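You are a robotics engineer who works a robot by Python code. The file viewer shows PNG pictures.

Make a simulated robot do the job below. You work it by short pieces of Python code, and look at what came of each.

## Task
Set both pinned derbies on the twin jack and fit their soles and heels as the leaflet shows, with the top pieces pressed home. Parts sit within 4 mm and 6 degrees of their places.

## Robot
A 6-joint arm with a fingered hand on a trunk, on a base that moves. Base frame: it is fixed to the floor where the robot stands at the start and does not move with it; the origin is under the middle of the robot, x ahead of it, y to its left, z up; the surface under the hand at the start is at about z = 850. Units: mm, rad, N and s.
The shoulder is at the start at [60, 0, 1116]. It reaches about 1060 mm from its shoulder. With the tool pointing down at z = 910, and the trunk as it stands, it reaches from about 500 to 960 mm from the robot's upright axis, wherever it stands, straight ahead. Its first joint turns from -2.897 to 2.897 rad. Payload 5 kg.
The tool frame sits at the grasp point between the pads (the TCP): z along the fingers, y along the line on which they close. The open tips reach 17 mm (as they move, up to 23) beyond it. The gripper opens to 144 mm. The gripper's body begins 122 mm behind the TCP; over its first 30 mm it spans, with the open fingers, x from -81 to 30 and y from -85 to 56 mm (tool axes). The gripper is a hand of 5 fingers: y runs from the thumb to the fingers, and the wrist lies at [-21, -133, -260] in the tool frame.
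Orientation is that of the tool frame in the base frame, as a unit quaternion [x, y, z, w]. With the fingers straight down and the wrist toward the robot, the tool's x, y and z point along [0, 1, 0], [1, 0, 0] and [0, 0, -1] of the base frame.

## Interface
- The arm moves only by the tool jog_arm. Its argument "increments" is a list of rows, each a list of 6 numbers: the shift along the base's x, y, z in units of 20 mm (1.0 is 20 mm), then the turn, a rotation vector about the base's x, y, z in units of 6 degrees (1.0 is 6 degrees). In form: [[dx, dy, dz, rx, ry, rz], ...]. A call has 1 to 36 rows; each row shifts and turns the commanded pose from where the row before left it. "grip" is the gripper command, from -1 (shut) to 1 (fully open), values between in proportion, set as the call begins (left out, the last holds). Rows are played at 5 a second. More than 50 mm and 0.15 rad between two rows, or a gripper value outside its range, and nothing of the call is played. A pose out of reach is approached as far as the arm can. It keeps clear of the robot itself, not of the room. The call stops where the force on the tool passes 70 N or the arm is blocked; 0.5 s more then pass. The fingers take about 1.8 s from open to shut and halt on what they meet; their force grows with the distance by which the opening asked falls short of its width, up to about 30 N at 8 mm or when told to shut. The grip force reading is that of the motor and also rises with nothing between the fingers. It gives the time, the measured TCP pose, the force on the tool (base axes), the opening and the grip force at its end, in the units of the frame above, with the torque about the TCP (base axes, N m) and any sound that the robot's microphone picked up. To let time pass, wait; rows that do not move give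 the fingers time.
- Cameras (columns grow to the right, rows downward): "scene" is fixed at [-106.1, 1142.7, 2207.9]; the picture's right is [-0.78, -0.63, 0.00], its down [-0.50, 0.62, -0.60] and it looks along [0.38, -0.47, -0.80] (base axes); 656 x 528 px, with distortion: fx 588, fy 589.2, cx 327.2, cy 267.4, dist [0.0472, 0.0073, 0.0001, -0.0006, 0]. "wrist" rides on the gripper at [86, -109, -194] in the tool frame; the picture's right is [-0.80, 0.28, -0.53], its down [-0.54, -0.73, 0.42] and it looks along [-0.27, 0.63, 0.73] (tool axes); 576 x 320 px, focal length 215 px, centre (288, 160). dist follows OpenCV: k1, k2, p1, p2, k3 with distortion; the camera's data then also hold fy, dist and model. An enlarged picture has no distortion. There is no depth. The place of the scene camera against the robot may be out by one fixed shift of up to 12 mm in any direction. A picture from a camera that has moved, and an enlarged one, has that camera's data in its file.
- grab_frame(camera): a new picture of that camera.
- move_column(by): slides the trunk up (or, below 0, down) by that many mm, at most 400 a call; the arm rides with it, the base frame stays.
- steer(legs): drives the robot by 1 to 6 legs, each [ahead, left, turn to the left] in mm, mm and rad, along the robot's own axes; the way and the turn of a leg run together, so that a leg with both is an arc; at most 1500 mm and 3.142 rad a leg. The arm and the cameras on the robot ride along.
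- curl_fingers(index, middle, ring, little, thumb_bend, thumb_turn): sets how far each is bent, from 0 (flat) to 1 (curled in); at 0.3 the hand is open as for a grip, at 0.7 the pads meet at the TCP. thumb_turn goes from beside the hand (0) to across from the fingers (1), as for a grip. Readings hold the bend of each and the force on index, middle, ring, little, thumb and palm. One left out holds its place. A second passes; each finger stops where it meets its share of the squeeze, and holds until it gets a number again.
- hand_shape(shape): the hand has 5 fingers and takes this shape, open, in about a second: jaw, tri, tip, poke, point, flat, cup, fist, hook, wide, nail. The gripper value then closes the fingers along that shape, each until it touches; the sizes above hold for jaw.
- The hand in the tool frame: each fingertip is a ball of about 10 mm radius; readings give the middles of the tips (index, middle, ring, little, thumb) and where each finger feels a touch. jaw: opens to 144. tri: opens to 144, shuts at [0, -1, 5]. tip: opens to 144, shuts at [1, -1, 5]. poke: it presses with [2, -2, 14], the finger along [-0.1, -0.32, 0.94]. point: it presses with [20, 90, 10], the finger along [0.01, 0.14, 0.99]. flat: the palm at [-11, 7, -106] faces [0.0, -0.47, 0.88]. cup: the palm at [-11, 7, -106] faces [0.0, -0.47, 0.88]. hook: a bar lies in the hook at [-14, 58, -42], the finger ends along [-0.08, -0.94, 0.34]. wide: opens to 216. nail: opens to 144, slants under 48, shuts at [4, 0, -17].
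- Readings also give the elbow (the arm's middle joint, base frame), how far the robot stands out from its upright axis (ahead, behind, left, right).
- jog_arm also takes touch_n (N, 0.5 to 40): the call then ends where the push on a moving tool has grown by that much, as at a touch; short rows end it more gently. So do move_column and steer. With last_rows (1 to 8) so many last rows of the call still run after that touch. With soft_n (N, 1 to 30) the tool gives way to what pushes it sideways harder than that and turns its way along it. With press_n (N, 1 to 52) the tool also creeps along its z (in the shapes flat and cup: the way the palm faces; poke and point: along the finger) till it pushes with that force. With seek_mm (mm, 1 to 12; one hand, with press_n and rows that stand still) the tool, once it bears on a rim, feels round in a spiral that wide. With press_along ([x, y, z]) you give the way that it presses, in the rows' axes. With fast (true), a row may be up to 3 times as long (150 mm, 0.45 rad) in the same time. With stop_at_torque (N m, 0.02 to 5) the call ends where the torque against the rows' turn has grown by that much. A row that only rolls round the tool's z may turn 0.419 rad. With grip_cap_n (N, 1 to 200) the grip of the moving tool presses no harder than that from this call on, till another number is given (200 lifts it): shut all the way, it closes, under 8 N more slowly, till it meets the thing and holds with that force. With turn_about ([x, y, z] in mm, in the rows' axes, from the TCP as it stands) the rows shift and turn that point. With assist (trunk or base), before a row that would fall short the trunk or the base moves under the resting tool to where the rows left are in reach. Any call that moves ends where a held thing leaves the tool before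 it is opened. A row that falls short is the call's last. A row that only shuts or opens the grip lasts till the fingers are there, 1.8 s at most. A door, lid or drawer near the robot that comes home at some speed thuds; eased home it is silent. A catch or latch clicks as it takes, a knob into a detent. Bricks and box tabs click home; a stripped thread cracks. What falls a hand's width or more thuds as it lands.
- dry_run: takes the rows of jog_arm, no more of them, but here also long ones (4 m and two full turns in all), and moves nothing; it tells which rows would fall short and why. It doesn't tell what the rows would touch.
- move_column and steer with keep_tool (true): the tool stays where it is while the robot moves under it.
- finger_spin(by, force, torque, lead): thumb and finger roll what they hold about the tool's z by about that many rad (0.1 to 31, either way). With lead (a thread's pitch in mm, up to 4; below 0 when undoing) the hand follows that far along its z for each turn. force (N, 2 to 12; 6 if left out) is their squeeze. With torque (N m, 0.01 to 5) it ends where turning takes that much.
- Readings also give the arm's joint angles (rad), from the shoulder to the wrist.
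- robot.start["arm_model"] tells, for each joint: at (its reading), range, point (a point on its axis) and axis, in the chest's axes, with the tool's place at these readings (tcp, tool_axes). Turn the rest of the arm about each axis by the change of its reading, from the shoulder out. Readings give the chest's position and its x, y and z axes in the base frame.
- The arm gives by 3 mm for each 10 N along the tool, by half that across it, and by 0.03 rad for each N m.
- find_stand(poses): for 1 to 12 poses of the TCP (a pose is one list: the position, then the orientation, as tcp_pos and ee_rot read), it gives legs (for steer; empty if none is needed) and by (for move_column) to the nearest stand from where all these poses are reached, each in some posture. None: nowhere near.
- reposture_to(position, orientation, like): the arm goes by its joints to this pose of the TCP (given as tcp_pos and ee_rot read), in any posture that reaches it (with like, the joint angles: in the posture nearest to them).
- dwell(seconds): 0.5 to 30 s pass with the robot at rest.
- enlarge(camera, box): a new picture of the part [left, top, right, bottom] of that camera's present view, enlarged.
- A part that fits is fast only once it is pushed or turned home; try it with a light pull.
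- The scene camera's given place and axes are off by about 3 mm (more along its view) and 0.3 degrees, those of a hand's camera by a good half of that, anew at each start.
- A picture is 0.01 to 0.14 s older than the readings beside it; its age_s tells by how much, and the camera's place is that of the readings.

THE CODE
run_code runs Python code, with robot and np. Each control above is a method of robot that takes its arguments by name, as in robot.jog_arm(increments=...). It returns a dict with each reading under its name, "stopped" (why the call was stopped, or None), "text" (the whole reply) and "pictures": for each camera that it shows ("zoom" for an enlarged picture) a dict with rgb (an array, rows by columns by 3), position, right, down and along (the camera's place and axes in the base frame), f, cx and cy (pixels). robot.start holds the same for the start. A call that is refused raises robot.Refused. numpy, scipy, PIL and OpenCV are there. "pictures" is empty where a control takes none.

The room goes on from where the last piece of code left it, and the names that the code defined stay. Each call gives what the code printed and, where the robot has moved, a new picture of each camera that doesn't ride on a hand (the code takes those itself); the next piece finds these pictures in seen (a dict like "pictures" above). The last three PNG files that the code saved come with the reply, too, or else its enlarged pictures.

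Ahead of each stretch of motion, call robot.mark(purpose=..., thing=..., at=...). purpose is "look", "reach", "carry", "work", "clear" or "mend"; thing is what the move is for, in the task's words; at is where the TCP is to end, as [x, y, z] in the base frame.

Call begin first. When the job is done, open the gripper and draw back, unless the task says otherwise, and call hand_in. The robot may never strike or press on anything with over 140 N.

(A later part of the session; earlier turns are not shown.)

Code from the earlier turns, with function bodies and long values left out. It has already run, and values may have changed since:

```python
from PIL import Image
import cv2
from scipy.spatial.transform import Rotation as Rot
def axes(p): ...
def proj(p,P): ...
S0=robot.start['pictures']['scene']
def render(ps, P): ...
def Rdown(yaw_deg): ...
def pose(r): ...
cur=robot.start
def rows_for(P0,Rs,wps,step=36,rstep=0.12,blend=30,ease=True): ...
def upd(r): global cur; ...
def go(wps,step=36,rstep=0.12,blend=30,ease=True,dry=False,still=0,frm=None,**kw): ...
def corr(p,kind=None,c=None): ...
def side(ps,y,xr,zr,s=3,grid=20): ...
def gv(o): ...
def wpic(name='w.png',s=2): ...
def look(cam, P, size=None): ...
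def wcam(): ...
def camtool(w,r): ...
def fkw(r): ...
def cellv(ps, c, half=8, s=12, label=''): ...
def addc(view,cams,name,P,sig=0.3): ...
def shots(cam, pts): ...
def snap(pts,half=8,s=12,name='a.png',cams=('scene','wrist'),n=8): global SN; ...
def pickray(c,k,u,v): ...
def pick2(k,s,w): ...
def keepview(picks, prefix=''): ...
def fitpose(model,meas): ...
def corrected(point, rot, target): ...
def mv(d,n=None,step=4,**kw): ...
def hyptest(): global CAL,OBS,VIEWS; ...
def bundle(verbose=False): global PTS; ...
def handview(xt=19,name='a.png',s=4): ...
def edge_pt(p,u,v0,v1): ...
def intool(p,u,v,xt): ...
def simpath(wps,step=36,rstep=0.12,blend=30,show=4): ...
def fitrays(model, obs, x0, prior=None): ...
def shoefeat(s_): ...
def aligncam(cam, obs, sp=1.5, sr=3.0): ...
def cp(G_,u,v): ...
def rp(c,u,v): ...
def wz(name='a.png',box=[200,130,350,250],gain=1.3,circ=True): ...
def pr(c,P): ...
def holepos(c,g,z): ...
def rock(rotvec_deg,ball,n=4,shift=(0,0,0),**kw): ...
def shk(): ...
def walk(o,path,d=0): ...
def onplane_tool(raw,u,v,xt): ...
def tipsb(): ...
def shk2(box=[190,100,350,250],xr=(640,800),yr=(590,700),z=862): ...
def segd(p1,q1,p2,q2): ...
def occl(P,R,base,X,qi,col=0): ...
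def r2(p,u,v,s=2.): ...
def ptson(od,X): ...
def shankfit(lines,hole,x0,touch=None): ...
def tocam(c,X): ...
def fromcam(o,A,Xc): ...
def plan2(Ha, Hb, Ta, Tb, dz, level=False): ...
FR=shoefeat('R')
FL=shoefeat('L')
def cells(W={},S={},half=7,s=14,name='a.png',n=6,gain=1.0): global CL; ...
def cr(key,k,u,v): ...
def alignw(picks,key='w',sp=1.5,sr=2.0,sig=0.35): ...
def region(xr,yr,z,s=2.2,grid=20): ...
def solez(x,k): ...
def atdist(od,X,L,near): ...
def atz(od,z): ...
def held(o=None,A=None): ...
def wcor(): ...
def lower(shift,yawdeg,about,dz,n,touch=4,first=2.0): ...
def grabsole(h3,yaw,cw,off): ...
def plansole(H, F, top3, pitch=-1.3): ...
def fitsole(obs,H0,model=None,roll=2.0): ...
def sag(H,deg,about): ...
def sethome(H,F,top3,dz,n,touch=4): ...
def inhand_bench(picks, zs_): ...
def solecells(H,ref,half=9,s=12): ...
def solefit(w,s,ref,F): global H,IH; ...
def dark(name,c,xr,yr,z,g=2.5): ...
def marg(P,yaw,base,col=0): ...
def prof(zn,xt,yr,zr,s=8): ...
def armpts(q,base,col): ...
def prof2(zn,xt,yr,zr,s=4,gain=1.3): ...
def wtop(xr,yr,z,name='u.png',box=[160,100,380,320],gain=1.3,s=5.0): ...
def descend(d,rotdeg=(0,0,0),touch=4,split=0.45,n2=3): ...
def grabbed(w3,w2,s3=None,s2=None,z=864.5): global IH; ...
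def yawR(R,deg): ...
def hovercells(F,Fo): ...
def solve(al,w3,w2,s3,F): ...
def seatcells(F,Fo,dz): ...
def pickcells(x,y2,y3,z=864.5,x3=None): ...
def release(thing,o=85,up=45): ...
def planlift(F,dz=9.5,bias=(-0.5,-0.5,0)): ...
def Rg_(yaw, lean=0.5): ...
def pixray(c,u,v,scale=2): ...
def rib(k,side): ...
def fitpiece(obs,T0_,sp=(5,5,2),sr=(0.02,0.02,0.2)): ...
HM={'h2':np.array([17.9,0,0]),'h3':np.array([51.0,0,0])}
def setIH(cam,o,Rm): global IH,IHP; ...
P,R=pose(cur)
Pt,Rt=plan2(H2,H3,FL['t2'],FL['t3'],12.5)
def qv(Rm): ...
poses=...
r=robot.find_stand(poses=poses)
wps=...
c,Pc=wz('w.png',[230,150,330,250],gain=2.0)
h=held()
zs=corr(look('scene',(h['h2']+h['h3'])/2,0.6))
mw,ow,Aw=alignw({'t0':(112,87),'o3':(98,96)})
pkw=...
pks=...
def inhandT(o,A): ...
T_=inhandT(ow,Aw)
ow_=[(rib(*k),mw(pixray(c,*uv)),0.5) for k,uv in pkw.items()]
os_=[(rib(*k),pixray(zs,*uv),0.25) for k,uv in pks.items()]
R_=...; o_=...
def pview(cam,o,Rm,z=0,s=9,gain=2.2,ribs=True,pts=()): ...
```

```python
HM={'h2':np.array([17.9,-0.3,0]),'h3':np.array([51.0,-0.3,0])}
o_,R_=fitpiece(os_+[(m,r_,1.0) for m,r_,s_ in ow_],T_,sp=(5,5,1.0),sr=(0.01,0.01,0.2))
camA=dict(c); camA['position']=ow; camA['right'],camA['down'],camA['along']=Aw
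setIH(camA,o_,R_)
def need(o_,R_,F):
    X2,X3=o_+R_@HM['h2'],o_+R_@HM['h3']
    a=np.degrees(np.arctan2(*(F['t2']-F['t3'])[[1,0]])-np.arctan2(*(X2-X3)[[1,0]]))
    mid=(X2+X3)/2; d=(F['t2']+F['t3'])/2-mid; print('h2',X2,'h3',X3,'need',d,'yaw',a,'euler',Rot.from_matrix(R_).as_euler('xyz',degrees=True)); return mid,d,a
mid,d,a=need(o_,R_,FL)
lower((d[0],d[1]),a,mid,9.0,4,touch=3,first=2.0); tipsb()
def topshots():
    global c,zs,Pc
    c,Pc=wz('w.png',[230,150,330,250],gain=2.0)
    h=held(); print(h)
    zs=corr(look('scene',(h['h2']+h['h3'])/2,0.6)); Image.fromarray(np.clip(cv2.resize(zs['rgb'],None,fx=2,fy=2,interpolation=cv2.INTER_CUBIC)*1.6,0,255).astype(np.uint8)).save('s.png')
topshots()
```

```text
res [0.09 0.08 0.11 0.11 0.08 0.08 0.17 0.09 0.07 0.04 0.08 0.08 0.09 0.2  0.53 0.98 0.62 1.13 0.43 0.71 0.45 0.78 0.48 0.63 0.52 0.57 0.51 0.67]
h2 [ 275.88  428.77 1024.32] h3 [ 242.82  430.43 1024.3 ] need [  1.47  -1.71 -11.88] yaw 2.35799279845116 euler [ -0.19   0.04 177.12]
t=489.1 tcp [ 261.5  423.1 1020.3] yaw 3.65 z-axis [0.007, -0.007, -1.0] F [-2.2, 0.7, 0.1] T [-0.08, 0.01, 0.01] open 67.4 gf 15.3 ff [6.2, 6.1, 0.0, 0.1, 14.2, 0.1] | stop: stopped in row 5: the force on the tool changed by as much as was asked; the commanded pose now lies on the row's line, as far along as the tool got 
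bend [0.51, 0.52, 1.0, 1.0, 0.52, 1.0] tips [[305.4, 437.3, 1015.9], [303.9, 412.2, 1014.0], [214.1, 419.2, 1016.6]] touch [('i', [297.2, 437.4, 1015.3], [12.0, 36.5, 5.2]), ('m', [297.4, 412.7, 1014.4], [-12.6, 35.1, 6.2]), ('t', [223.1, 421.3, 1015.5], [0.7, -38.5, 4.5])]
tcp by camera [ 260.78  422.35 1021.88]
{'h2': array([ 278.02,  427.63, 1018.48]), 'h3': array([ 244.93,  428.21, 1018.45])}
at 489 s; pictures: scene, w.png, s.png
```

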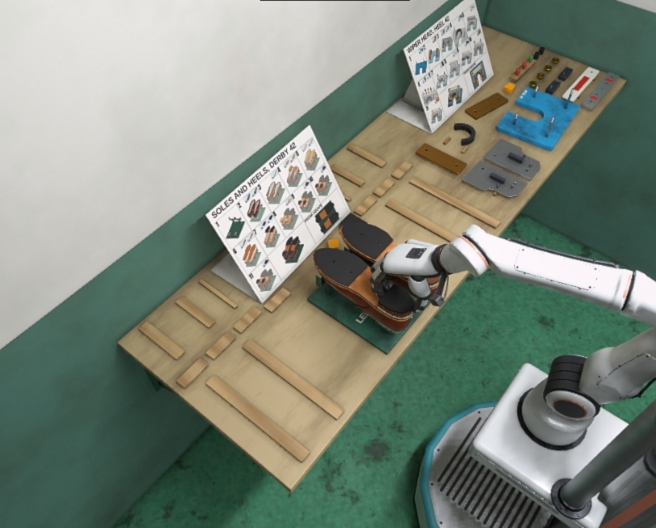

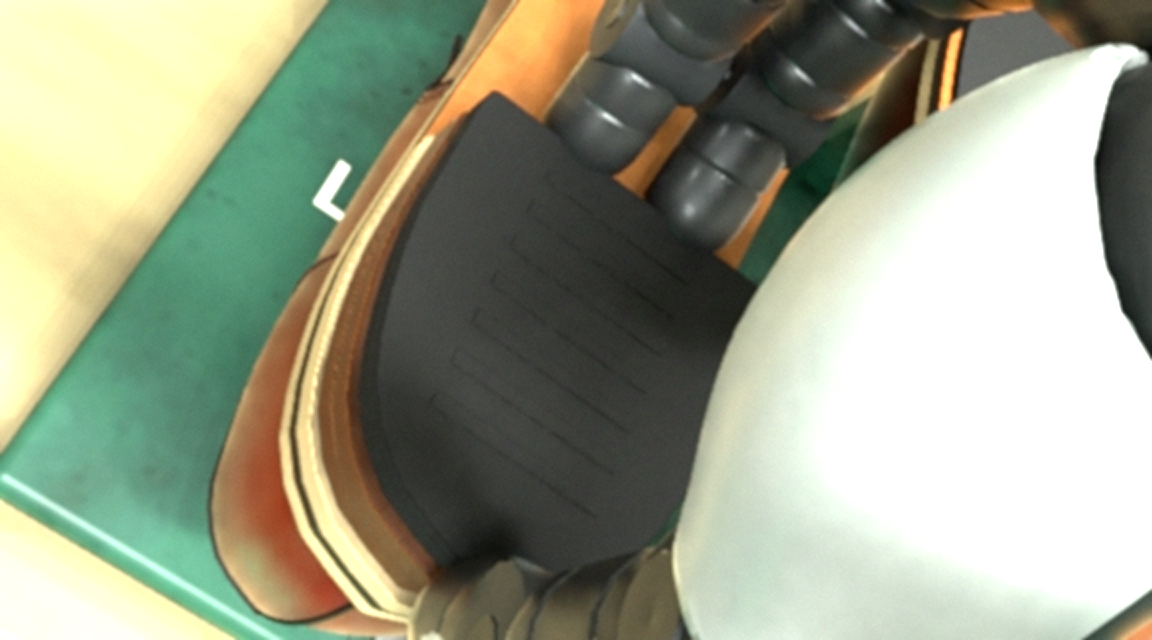

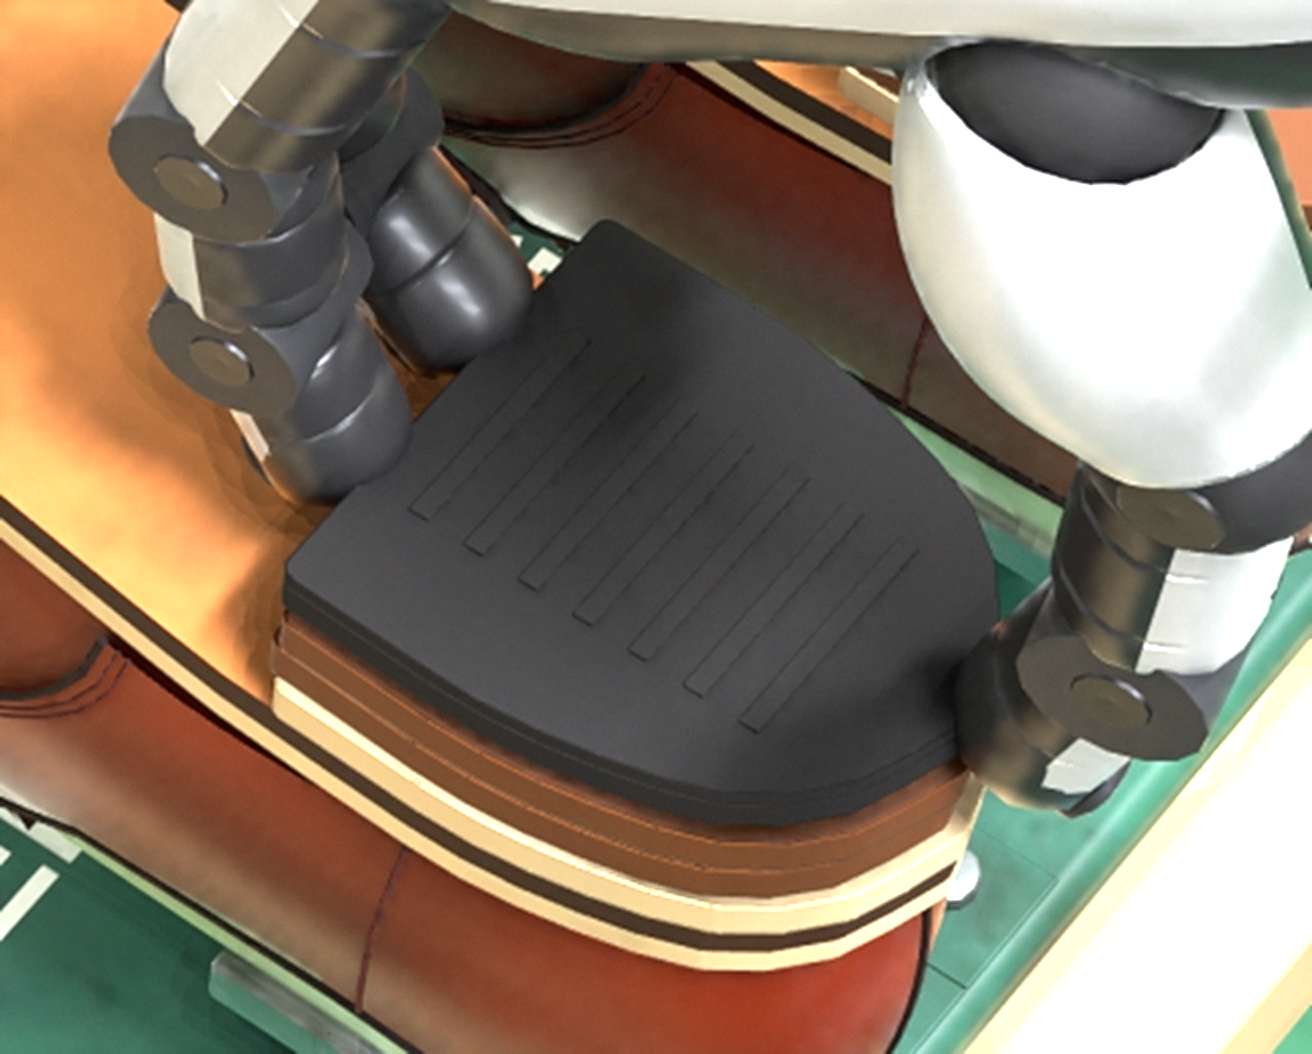

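```python
def scenefit(near,far,T_,zsig=1.0):
    ob=[(rib(k+1,-1),pixray(zs,*uv),0.25) for k,uv in enumerate(near) if uv]+[(rib(k+1,1),pixray(zs,*uv),0.25) for k,uv in enumerate(far) if uv]
    return fitpiece(ob,T_,sp=(5,5,zsig),sr=(0.01,0.01,0.2))
cells(W={'t0':FL['t0'],'o3':FR['t3']},S={'t1':FL['t1'],'t0':FL['t0']},gain=0.8)
T_=inhandT(c['position'],axes(c))
o_,R_=scenefit([(427,520),(481,555),(536,590),(591,625),(646,660),(702,696),(757,731)],[(590,340),(644,375),(698,409),(753,444),(808,479),(863,514),(919,549)],T_)
need(o_,R_,FL)
Image.fromarray(pview(zs,o_,R_,pts=[(0,33),(0,-33),(75.7,0)])).save('t.png')
```

```text
res [0.07 0.08 0.04 0.   0.07 0.05 0.12 0.09 0.01 0.06 0.01 0.04 0.06 0.09]
h2 [ 277.57  427.87 1018.51] h3 [ 244.47  428.1  1018.54] need [-0.2  -0.09 -6.1 ] yaw -0.1334079630175158 euler [ -0.34  -0.05 179.61]
at 489 s; pictures: a.png, t.png
```

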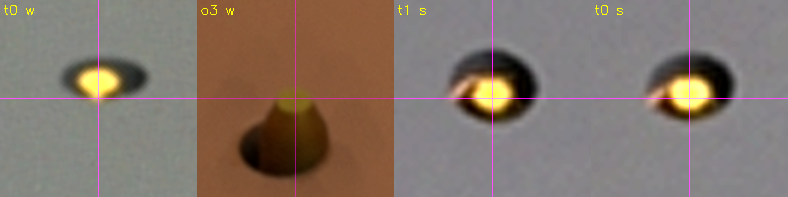

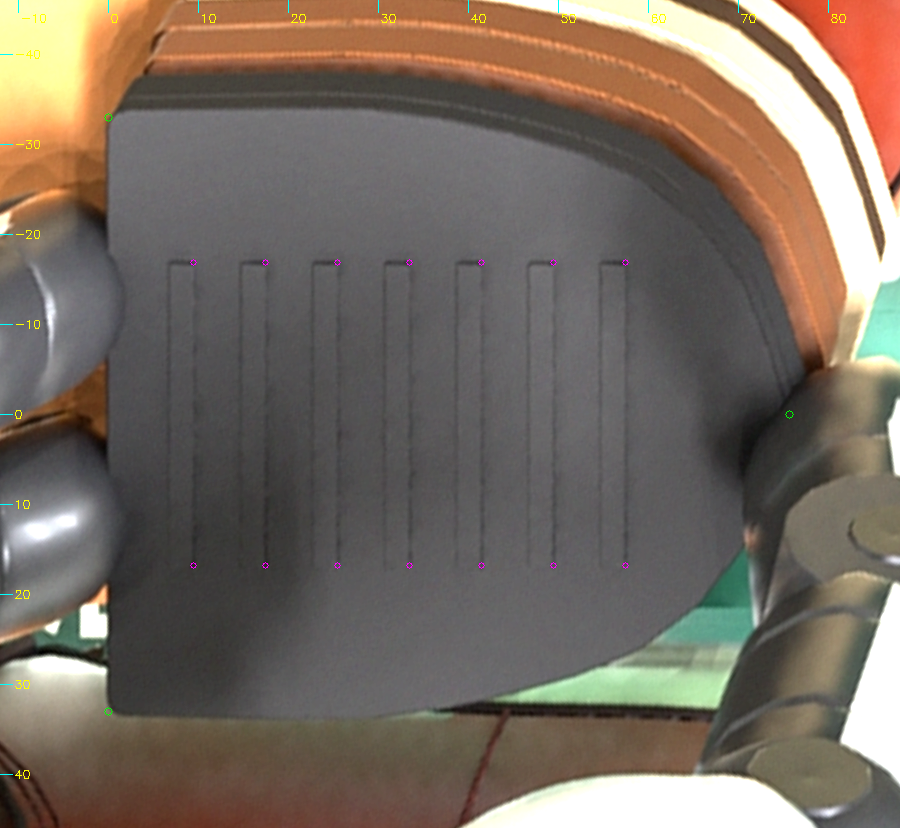

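```python
robot.mark(purpose='work',thing='top piece on the left shoe',at=[261,423,1017])
mv((-0.4,0,-2.8),n=2,still=2); tipsb(); print(cur['text'])
topshots()
```

```text
t=490.0 tcp [ 260.7  423.1 1019.3] yaw 3.65 z-axis [0.007, -0.007, -1.0] F [-0.5, -0.7, 2.8] T [0.02, 0.0, 0.01] open 67.5 gf 15.2 ff [6.8, 6.9, 0.0, 0.0, 14.6, 0.0] | stop: None 
bend [0.51, 0.52, 1.0, 1.0, 0.52, 1.0] tips [[304.6, 437.3, 1014.9], [303.1, 412.2, 1013.0], [213.3, 419.2, 1015.6]] touch [('i', [296.9, 438.5, 1013.2], [13.1, 37.1, 6.3]), ('m', [296.2, 413.8, 1012.3], [-11.5, 34.8, 7.3]), ('t', [221.5, 421.7, 1014.2], [1.1, -39.2, 4.8])]
clock: 490.0
tcp_pos: [260.7, 423.1, 1019.3]
ee_rot: [0.684, 0.729, 0.0, 0.005]
wrist_force: [-0.5, -0.7, 2.8]
mean force: [-0.76, -0.66, 3.55]
torque: [0.02, 0.0, 0.01]
opening: 67.5
grasp_force: 15.2
shape: tri
bend: [0.51, 0.52, 1.0, 1.0, 0.52, 1.0]
finger forces: [6.8, 6.9, 0.0, 0.0, 14.6, 0.0]
fingertips: [[11.4, 44.7, 4.6], [-13.5, 41.6, 6.7], [-36.2, -5.8, -93.0], [-52.5, -6.4, -99.1], [-0.8, -47.6, 3.4]]
touch: [[13.1, 37.1, 6.3], [-11.5, 34.8, 7.3], -, -, [1.1, -39.2, 4.8]]
joint angles: [-0.229, -0.422, 0.0, 2.098, -0.401, 0.962, -0.026]
elbow: [-275.2, 301.1, 1285.5]
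joints allow a turn about the tool's z of: [2.269, -2.094]
trunk travel left (down, up): [-353.0, 237.0]
robot x, y, heading: [-225.9, 323.0, 0.008]
stands out: [582.0, 319.0, 319.0, 319.0]
chest position: [-227.7, 324.2, 943.8]
chest axes: [[1.0, 0.0042, 0.0], [-0.0042, 1.0, -0.0005], [0.0, 0.0005, 1.0]]
tcp by camera [ 260.48  423.65 1020.08]
{'h2': array([ 278.03,  428.44, 1017.08]), 'h3': array([ 244.94,  429.08, 1016.97])}
at 490 s; pictures: scene, w.png, s.png
```

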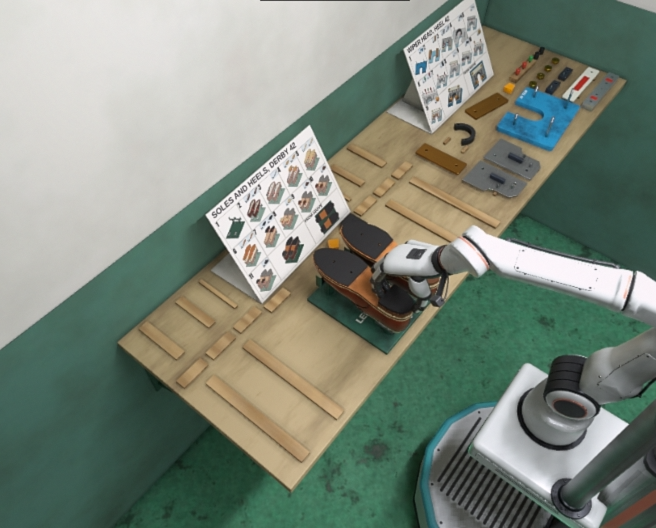

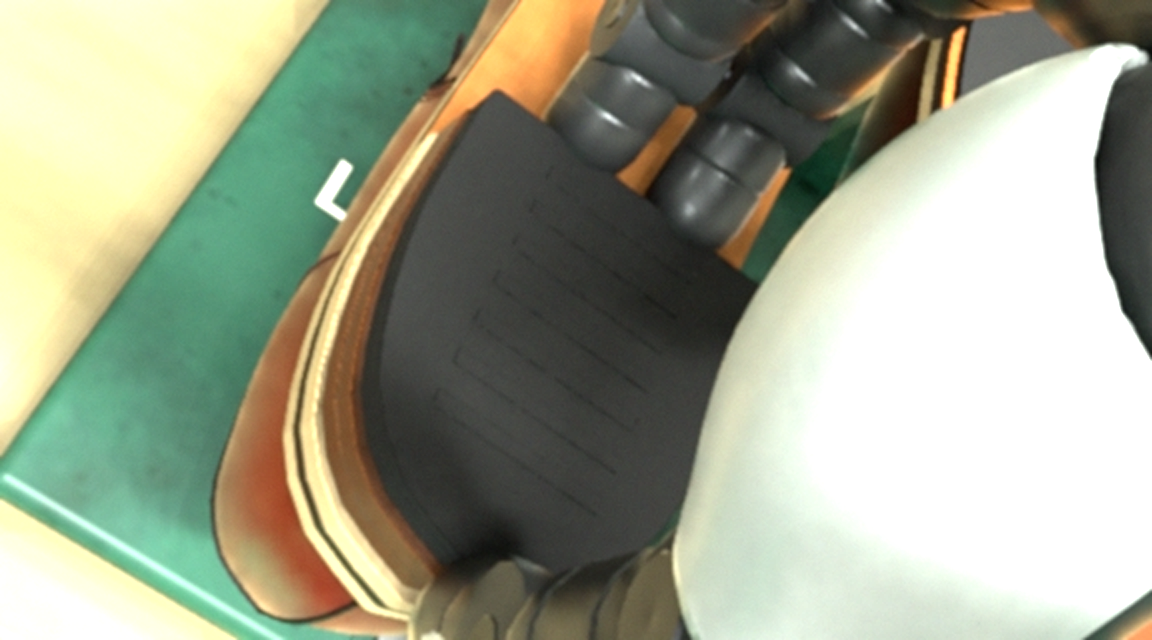

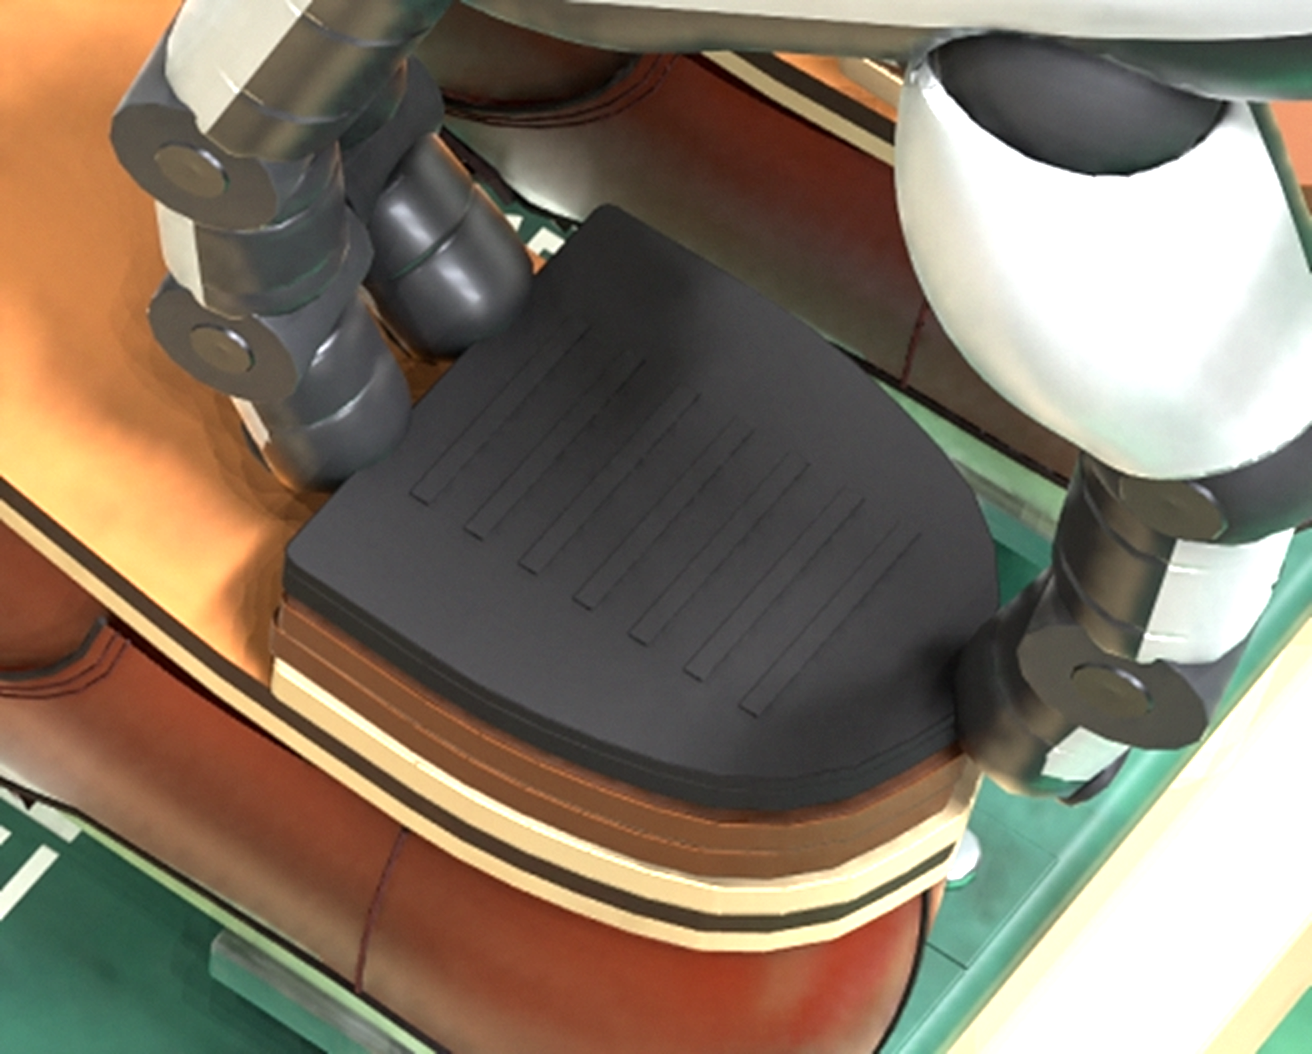

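```python
zs_before=zs
P,R=release('top piece on the left shoe',o=86,up=30)
mv((0,0,30),n=2)
upd(robot.hand_shape(shape='poke')); print(cur['fingertips'],cur['bend'])
zs=corr(look('scene',(261,428,1017),0.6)); Image.fromarray(np.clip(cv2.resize(zs['rgb'],None,fx=2,fy=2,interpolation=cv2.INTER_CUBIC)*1.6,0,255).astype(np.uint8)).save('s.png')
c,Pc=wz('w.png',[200,130,360,280],gain=1.6)
BOXL=[int(x) for x in np.r_[proj(corr(S0),(261,428,1012))[0]-[33,26],proj(corr(S0),(261,428,1012))[0]+[33,27]]]; print(BOXL)
zL0=corr(robot.enlarge(camera='scene',box=BOXL)['pictures']['zoom'])
```

```text
t=492.4 tcp [ 260.1  423.6 1018.9] yaw 3.65 z-axis [0.006, -0.005, -1.0] F [-0.6, -0.7, 0.1] T [-0.01, 0.0, 0.01] open 85.7 gf 0.0 ff [0.1, 0.0, 0.0, 0.0, 0.0, 0.0] | stop: None 
t=493.2 tcp [ 260.8  423.3 1048. ] yaw 3.65 z-axis [0.006, -0.005, -1.0] F [-0.4, 0.1, 0.2] T [0.0, 0.02, 0.01] open 85.7 gf 0.0 ff [0.1, 0.0, 0.0, 0.0, 0.0, 0.0] | stop: None 
t=494.9 tcp [ 260.5  423.2 1048.3] yaw 3.65 z-axis [0.006, -0.005, -1.0] F [-0.9, -0.6, 0.3] T [0.0, -0.03, 0.01] open 0.0 gf 0.1 ff [0.0, 0.0, 0.0, 0.0, 0.0, 0.0] | stop: None 
[[2.8, 4.5, 5.8], [-12.4, -5.0, -60.2], [-34.4, -11.3, -72.3], [-55.9, -12.8, -78.7], [15.3, -0.6, -54.8]] [0.7, 0.9, 0.92, 0.92, 1.0, 0.95]
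tcp by camera [ 259.7   422.52 1048.7 ]
[364, 275, 430, 328]
at 495 s; pictures: scene, s.png, w.png
```

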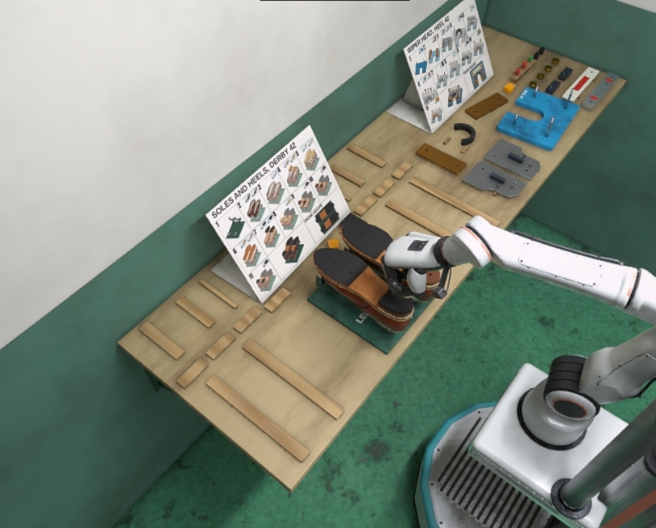

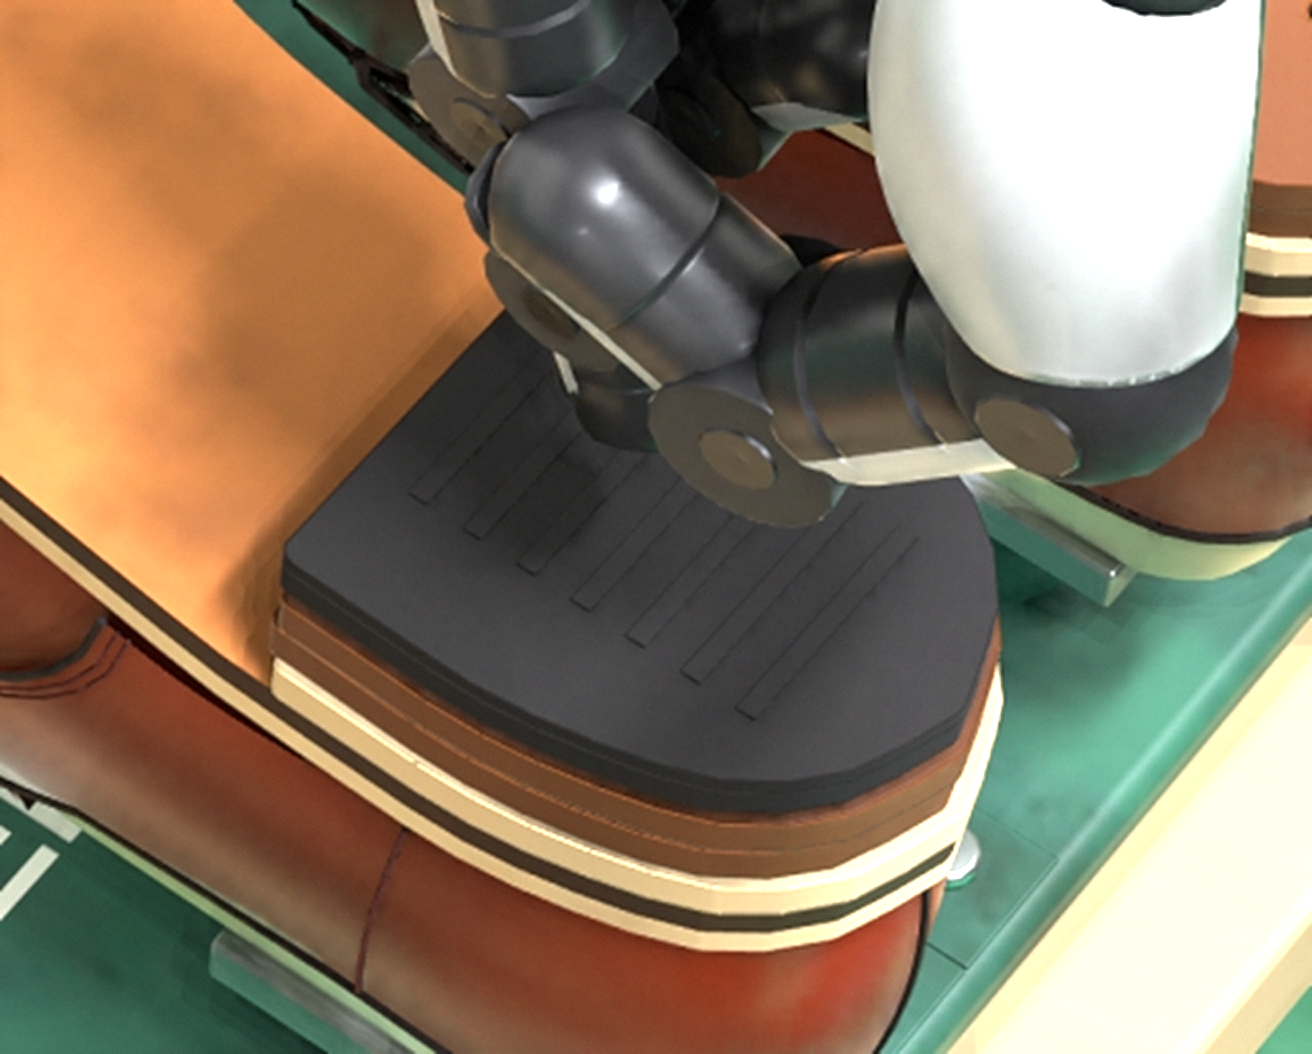

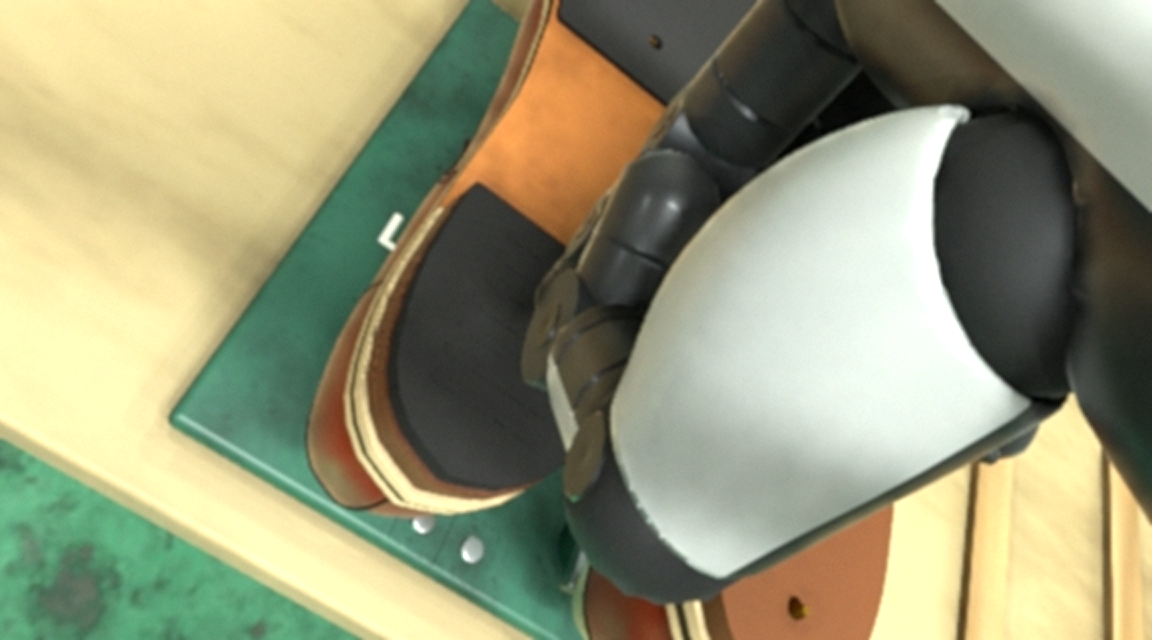

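```python
robot.mark(purpose='work',thing='top piece on the left shoe',at=[257,425,1031])
upd(robot.jog_arm(increments=[[-3.0/20,2.0/20,-7/20,0,0,0]]+[[0,0,-3/20,0,0,0]]*4,touch_n=3)); tipsb()
r=upd(robot.jog_arm(increments=[[0]*6]*7,press_n=30,press_along=[0,0,-1])); tipsb(); print(cur['text'])
zL1=corr(robot.enlarge(camera='scene',box=BOXL)['pictures']['zoom'])
def cmpz(a,b,name='s.png',box=(100,200,560,500)):
    x0,y0,x1,y1=box
    Image.fromarray(np.clip(cv2.resize(np.vstack([a['rgb'][y0:y1,x0:x1],b['rgb'][y0:y1,x0:x1]]),None,fx=2,fy=2,interpolation=cv2.INTER_CUBIC)*1.6,0,255).astype(np.uint8)).save(name)
cmpz(zL0,zL1)
```

```text
t=496.8 tcp [ 257.   424.5 1032.4] yaw 3.65 z-axis [0.007, -0.007, -1.0] F [-0.8, -0.7, 1.8] T [0.03, -0.04, 0.03] open 0.0 gf 0.2 ff [2.4, 0.1, 0.0, 0.0, 0.0, 0.1] | stop: stopped in row 5: the force on the tool changed by as much as was asked; the commanded pose now lies on the row's line, as far along as the tool got 
bend [0.71, 0.93, 0.95, 0.96, 1.0, 1.0] tips [[256.6, 428.3, 1028.3], [251.6, 411.2, 1100.1], [251.0, 433.1, 1091.1]] touch [('i', [260.5, 431.9, 1016.8], [7.3, 3.9, 15.6])]
t=498.7 tcp [ 257.7  424.6 1030.1] yaw 3.65 z-axis [0.025, 0.001, -1.0] F [0.5, -2.4, 29.2] T [0.19, -0.04, -0.02] open 0.0 gf 0.0 ff [29.3, 0.0, 0.0, 0.1, 0.0, 0.1] | stop: None 
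bend [0.71, 0.93, 0.95, 0.96, 1.0, 1.0] tips [[254.6, 428.6, 1027.0], [251.0, 410.8, 1097.5], [250.7, 432.7, 1088.7]] touch [('i', [260.9, 431.4, 1015.6], [6.6, 3.3, 14.6])]
clock: 498.7
tcp_pos: [257.7, 424.6, 1030.1]
ee_rot: [0.684, 0.729, 0.009, 0.009]
wrist_force: [0.5, -2.4, 29.2]
mean force: [1.74, -1.73, 23.51]
torque: [0.19, -0.04, -0.02]
opening: 0.0
grasp_force: 0.0
shape: poke
bend: [0.71, 0.93, 0.95, 0.96, 1.0, 1.0]
finger forces: [29.3, 0.0, 0.0, 0.1, 0.0, 0.1]
fingertips: [[4.2, -2.9, 3.0], [-13.4, -5.8, -67.6], [-34.7, -10.0, -77.6], [-53.1, -11.7, -88.5], [8.5, -5.0, -58.8]]
touch: [[6.6, 3.3, 14.6], -, -, -, -]
joint angles: [-0.232, -0.436, 0.0, 2.091, -0.4, 0.967, -0.024]
elbow: [-279.0, 300.0, 1281.2]
joints allow a turn about the tool's z of: [2.269, -2.094]
trunk travel left (down, up): [-353.0, 237.0]
robot x, y, heading: [-226.0, 323.0, 0.008]
stands out: [546.0, 319.0, 319.0, 319.0]
chest position: [-229.0, 324.1, 944.2]
chest axes: [[1.0, 0.0043, 0.001], [-0.0043, 1.0, -0.0001], [-0.001, 0.0001, 1.0]]
heard: snap
at 499 s; pictures: scene, s.png
```

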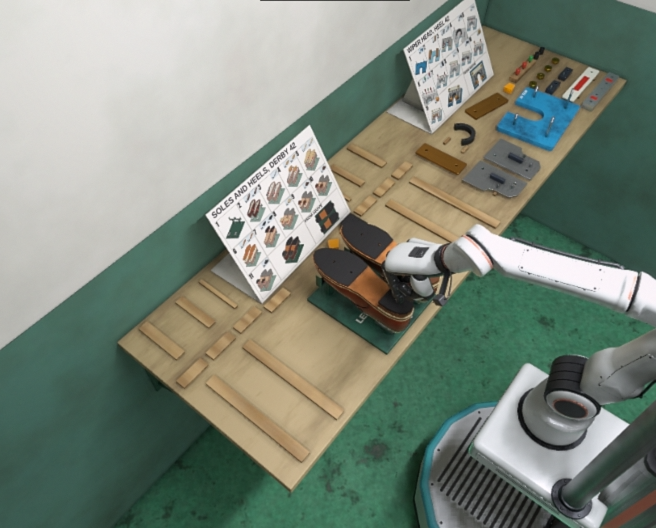

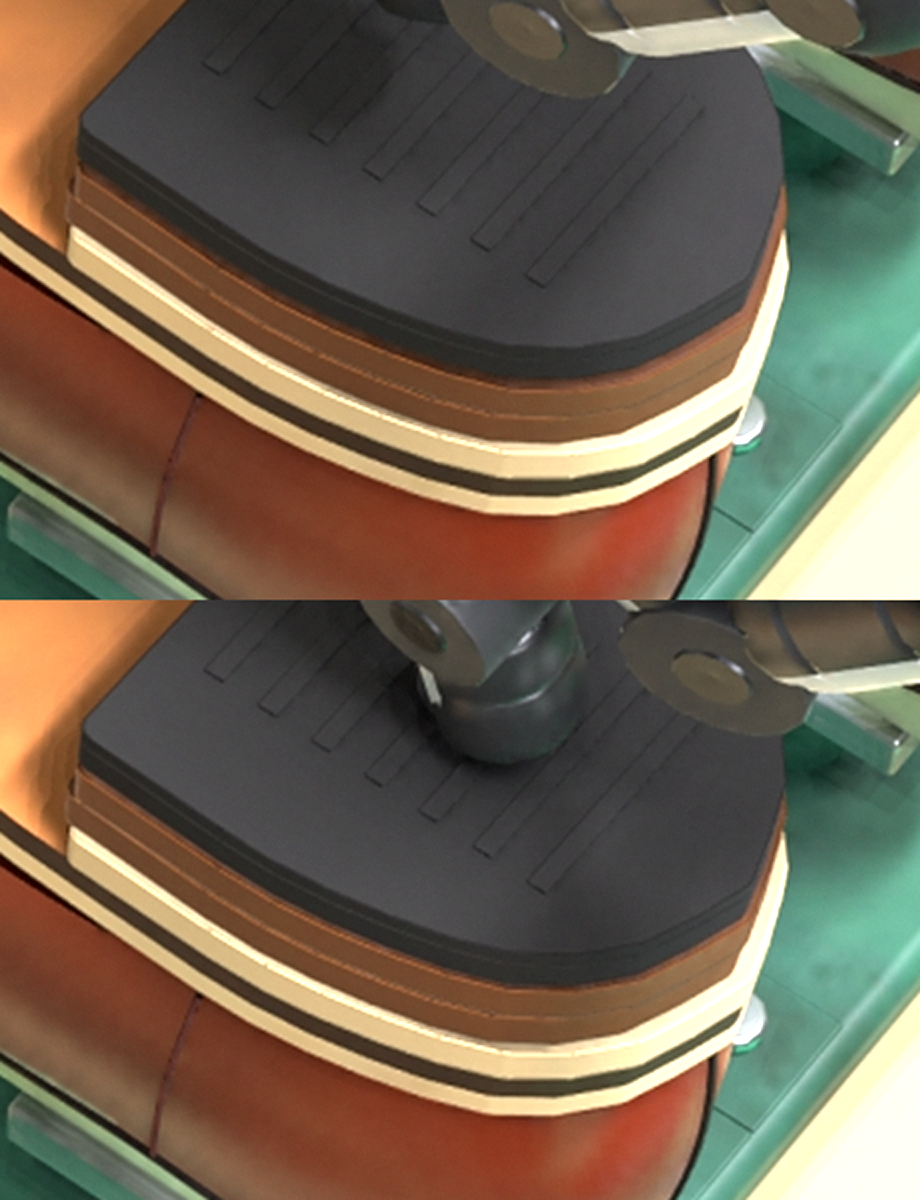

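```python
robot.mark(purpose='reach',thing='top piece on the left shoe',at=[259,428,1020.5])
mv((0,0,16),n=3)
P,R=pose(cur); RP=Rg_(-0.5,0.5)
go([((259,428,1047),RP)],step=8)
upd(robot.hand_shape(shape='tri')); print(cur['opening'])
zL2=corr(robot.enlarge(camera='scene',box=BOXL)['pictures']['zoom'])
P,R=pose(cur)
upd(robot.jog_arm(increments=[[float((259-P[0])/40),float((428-P[1])/40),-2/20,0,0,0]]*2+[[0,0,float((1020.6-P[2]+4)/80),0,0,0]]*4,grip=gv(90),touch_n=3)); tipsb()
Pc=wtop((200,320),(370,490),1015.5,box=[200,120,350,270],s=7,gain=1.8)
cmpz(zL1,zL2)
```

```text
t=499.8 tcp [ 257.6  424.9 1033.3] yaw 3.81 z-axis [0.013, -0.004, -1.0] F [-0.7, 0.4, 5.4] T [0.07, -0.01, -0.01] open 0.0 gf 0.1 ff [5.2, 0.0, 0.0, 0.0, 0.0, 0.2] | stop: None 
t=500.9 tcp [ 258.7  426.6 1043.5] yaw -0.32 z-axis [0.007, 0.001, -1.0] F [0.2, -0.2, 0.8] T [-0.04, 0.02, 0.01] open 0.0 gf 0.1 ff [0.0, 0.0, 0.0, 0.2, 0.0, 0.1] | stop: None 
t=501.8 tcp [ 258.7  426.8 1043.4] yaw -0.32 z-axis [0.007, 0.001, -1.0] F [-0.4, 0.3, 0.2] T [-0.01, -0.04, 0.01] open 134.4 gf 0.0 ff [0.0, 0.0, 0.0, 0.0, 0.0, 0.0] | stop: None 
134.4
t=504.1 tcp [ 260.7  430.1 1020.8] yaw -0.16 z-axis [0.006, -0.0, -1.0] F [0.3, 0.7, 0.4] T [0.0, 0.01, -0.03] open 90.0 gf 0.0 ff [0.1, 0.0, 0.0, 0.1, 0.0, 0.0] | stop: None 
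bend [0.45, 0.45, 0.95, 0.96, 0.45, 0.99] tips [[316.8, 441.5, 1015.0], [315.7, 417.9, 1016.5], [204.6, 430.3, 1016.4]] touch []
tcp by camera [ 259.85  429.59 1022.32]
at 504 s; pictures: scene, u.png, s.png
```

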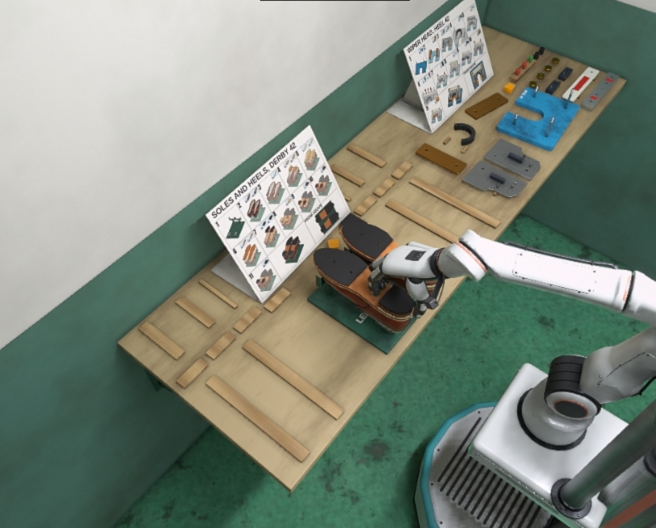

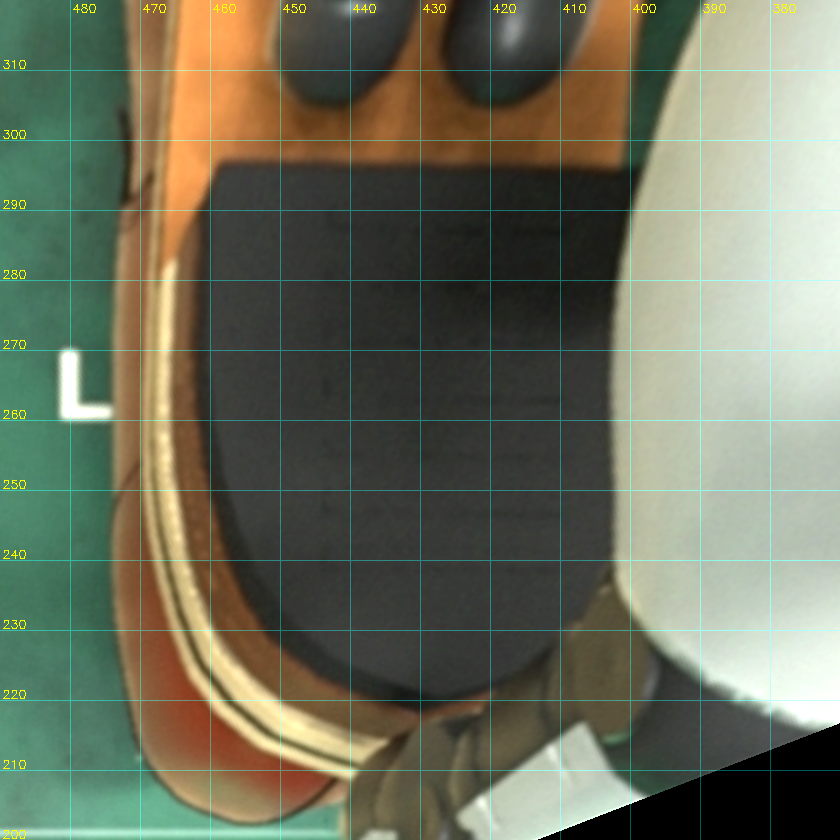

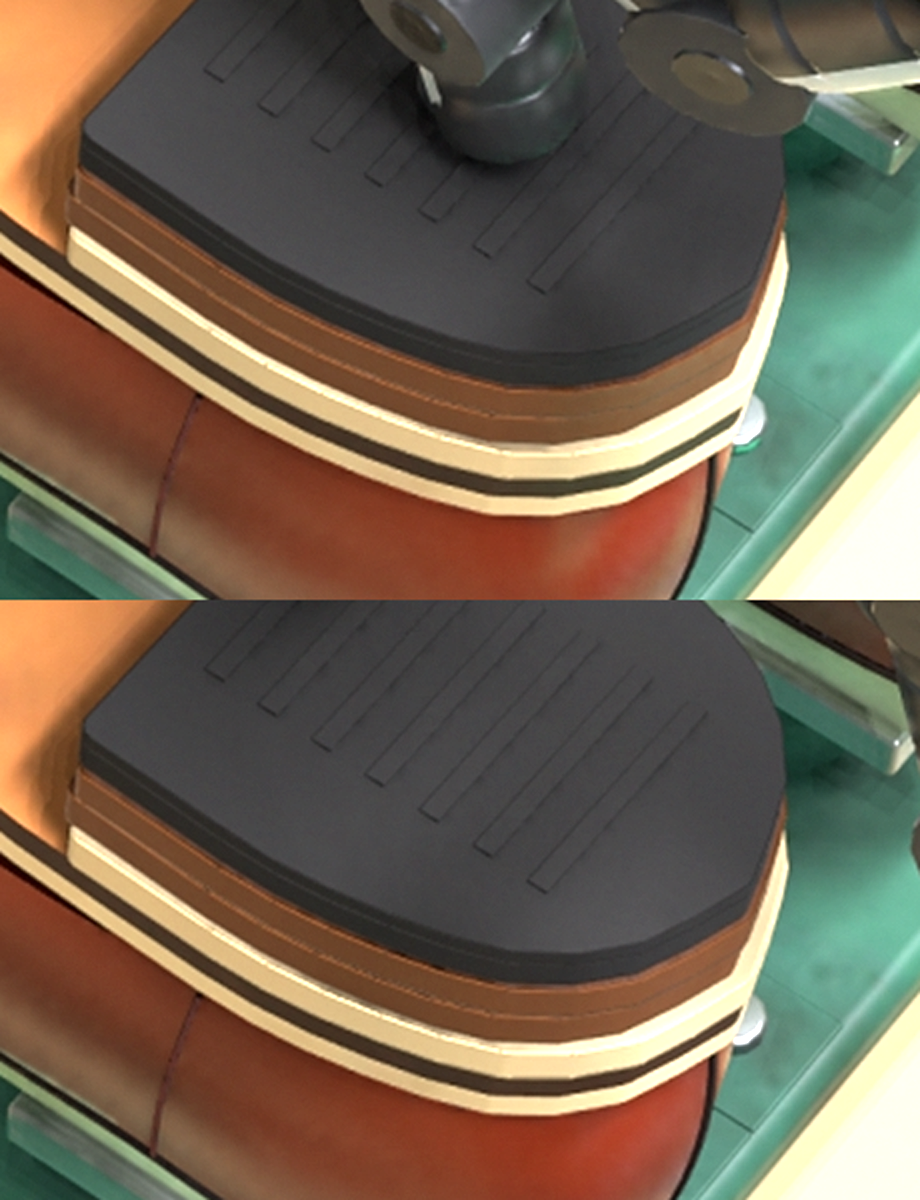

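```python
robot.mark(purpose='work',thing='top piece on the left shoe',at=[260,428,1022])
upd(robot.jog_arm(increments=[[0,-1.6/20,-1.2/20,0,0,0]]+[[0]*6]*4,grip=gv(55),grip_cap_n=12)); tipsb(); print(cur['mean force'])
zL3=corr(robot.enlarge(camera='scene',box=BOXL)['pictures']['zoom'])
upd(robot.jog_arm(increments=[[0,0,1.0/20,0,0,0]]*3+[[0]*6]*2,touch_n=3)); tipsb(); print(cur.get('mean force'),cur['text'][-200:])
zL4=corr(robot.enlarge(camera='scene',box=BOXL)['pictures']['zoom'])
cmpz(zL3,zL4)
```

```text
t=505.6 tcp [ 258.8  427.  1019.9] yaw -0.32 z-axis [0.007, 0.001, -1.0] F [-1.2, 0.9, 0.8] T [0.03, 0.0, -0.04] open 68.9 gf 11.6 ff [4.9, 5.1, 0.1, 0.0, 11.6, 0.0] | stop: None 
bend [0.51, 0.51, 0.99, 1.0, 0.5, 1.0] tips [[303.0, 438.2, 1013.4], [303.1, 414.7, 1014.6], [211.1, 427.6, 1015.9]] touch [('i', [295.9, 439.0, 1013.3], [12.2, 37.0, 6.9]), ('m', [295.1, 414.1, 1013.6], [-12.7, 36.3, 6.5]), ('t', [220.6, 426.7, 1013.6], [-0.5, -38.2, 6.0])]
[-1.44, -0.05, 0.54]
t=506.8 tcp [ 259.   427.2 1020.3] yaw -0.32 z-axis [0.004, -0.001, -1.0] F [-1.5, 0.3, -0.5] T [-0.02, 0.06, -0.08] open 68.9 gf 11.9 ff [5.2, 4.7, 0.0, 0.1, 11.5, 0.1] | stop: stopped in row 4: the force on the tool changed by as much as was asked; the commanded pose now lies on the row's line, as far along as the tool got 
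bend [0.51, 0.51, 1.0, 1.0, 0.51, 1.0] tips [[303.2, 438.3, 1013.7], [303.3, 414.8, 1014.9], [212.3, 428.1, 1016.5]] touch [('i', [294.8, 438.9, 1014.5], [11.9, 35.7, 5.9]), ('m', [294.9, 414.9, 1014.9], [-12.1, 35.9, 5.6]), ('t', [219.9, 424.9, 1014.9], [-2.5, -39.1, 5.2])]
None 1], [-0.0042, 1.0, -0.0006], [0.0001, 0.0006, 1.0]]
stopped in row 4: the force on the tool changed by as much as was asked; the commanded pose now lies on the row's line, as far along as the tool got
at 507 s; pictures: scene, s.png
```

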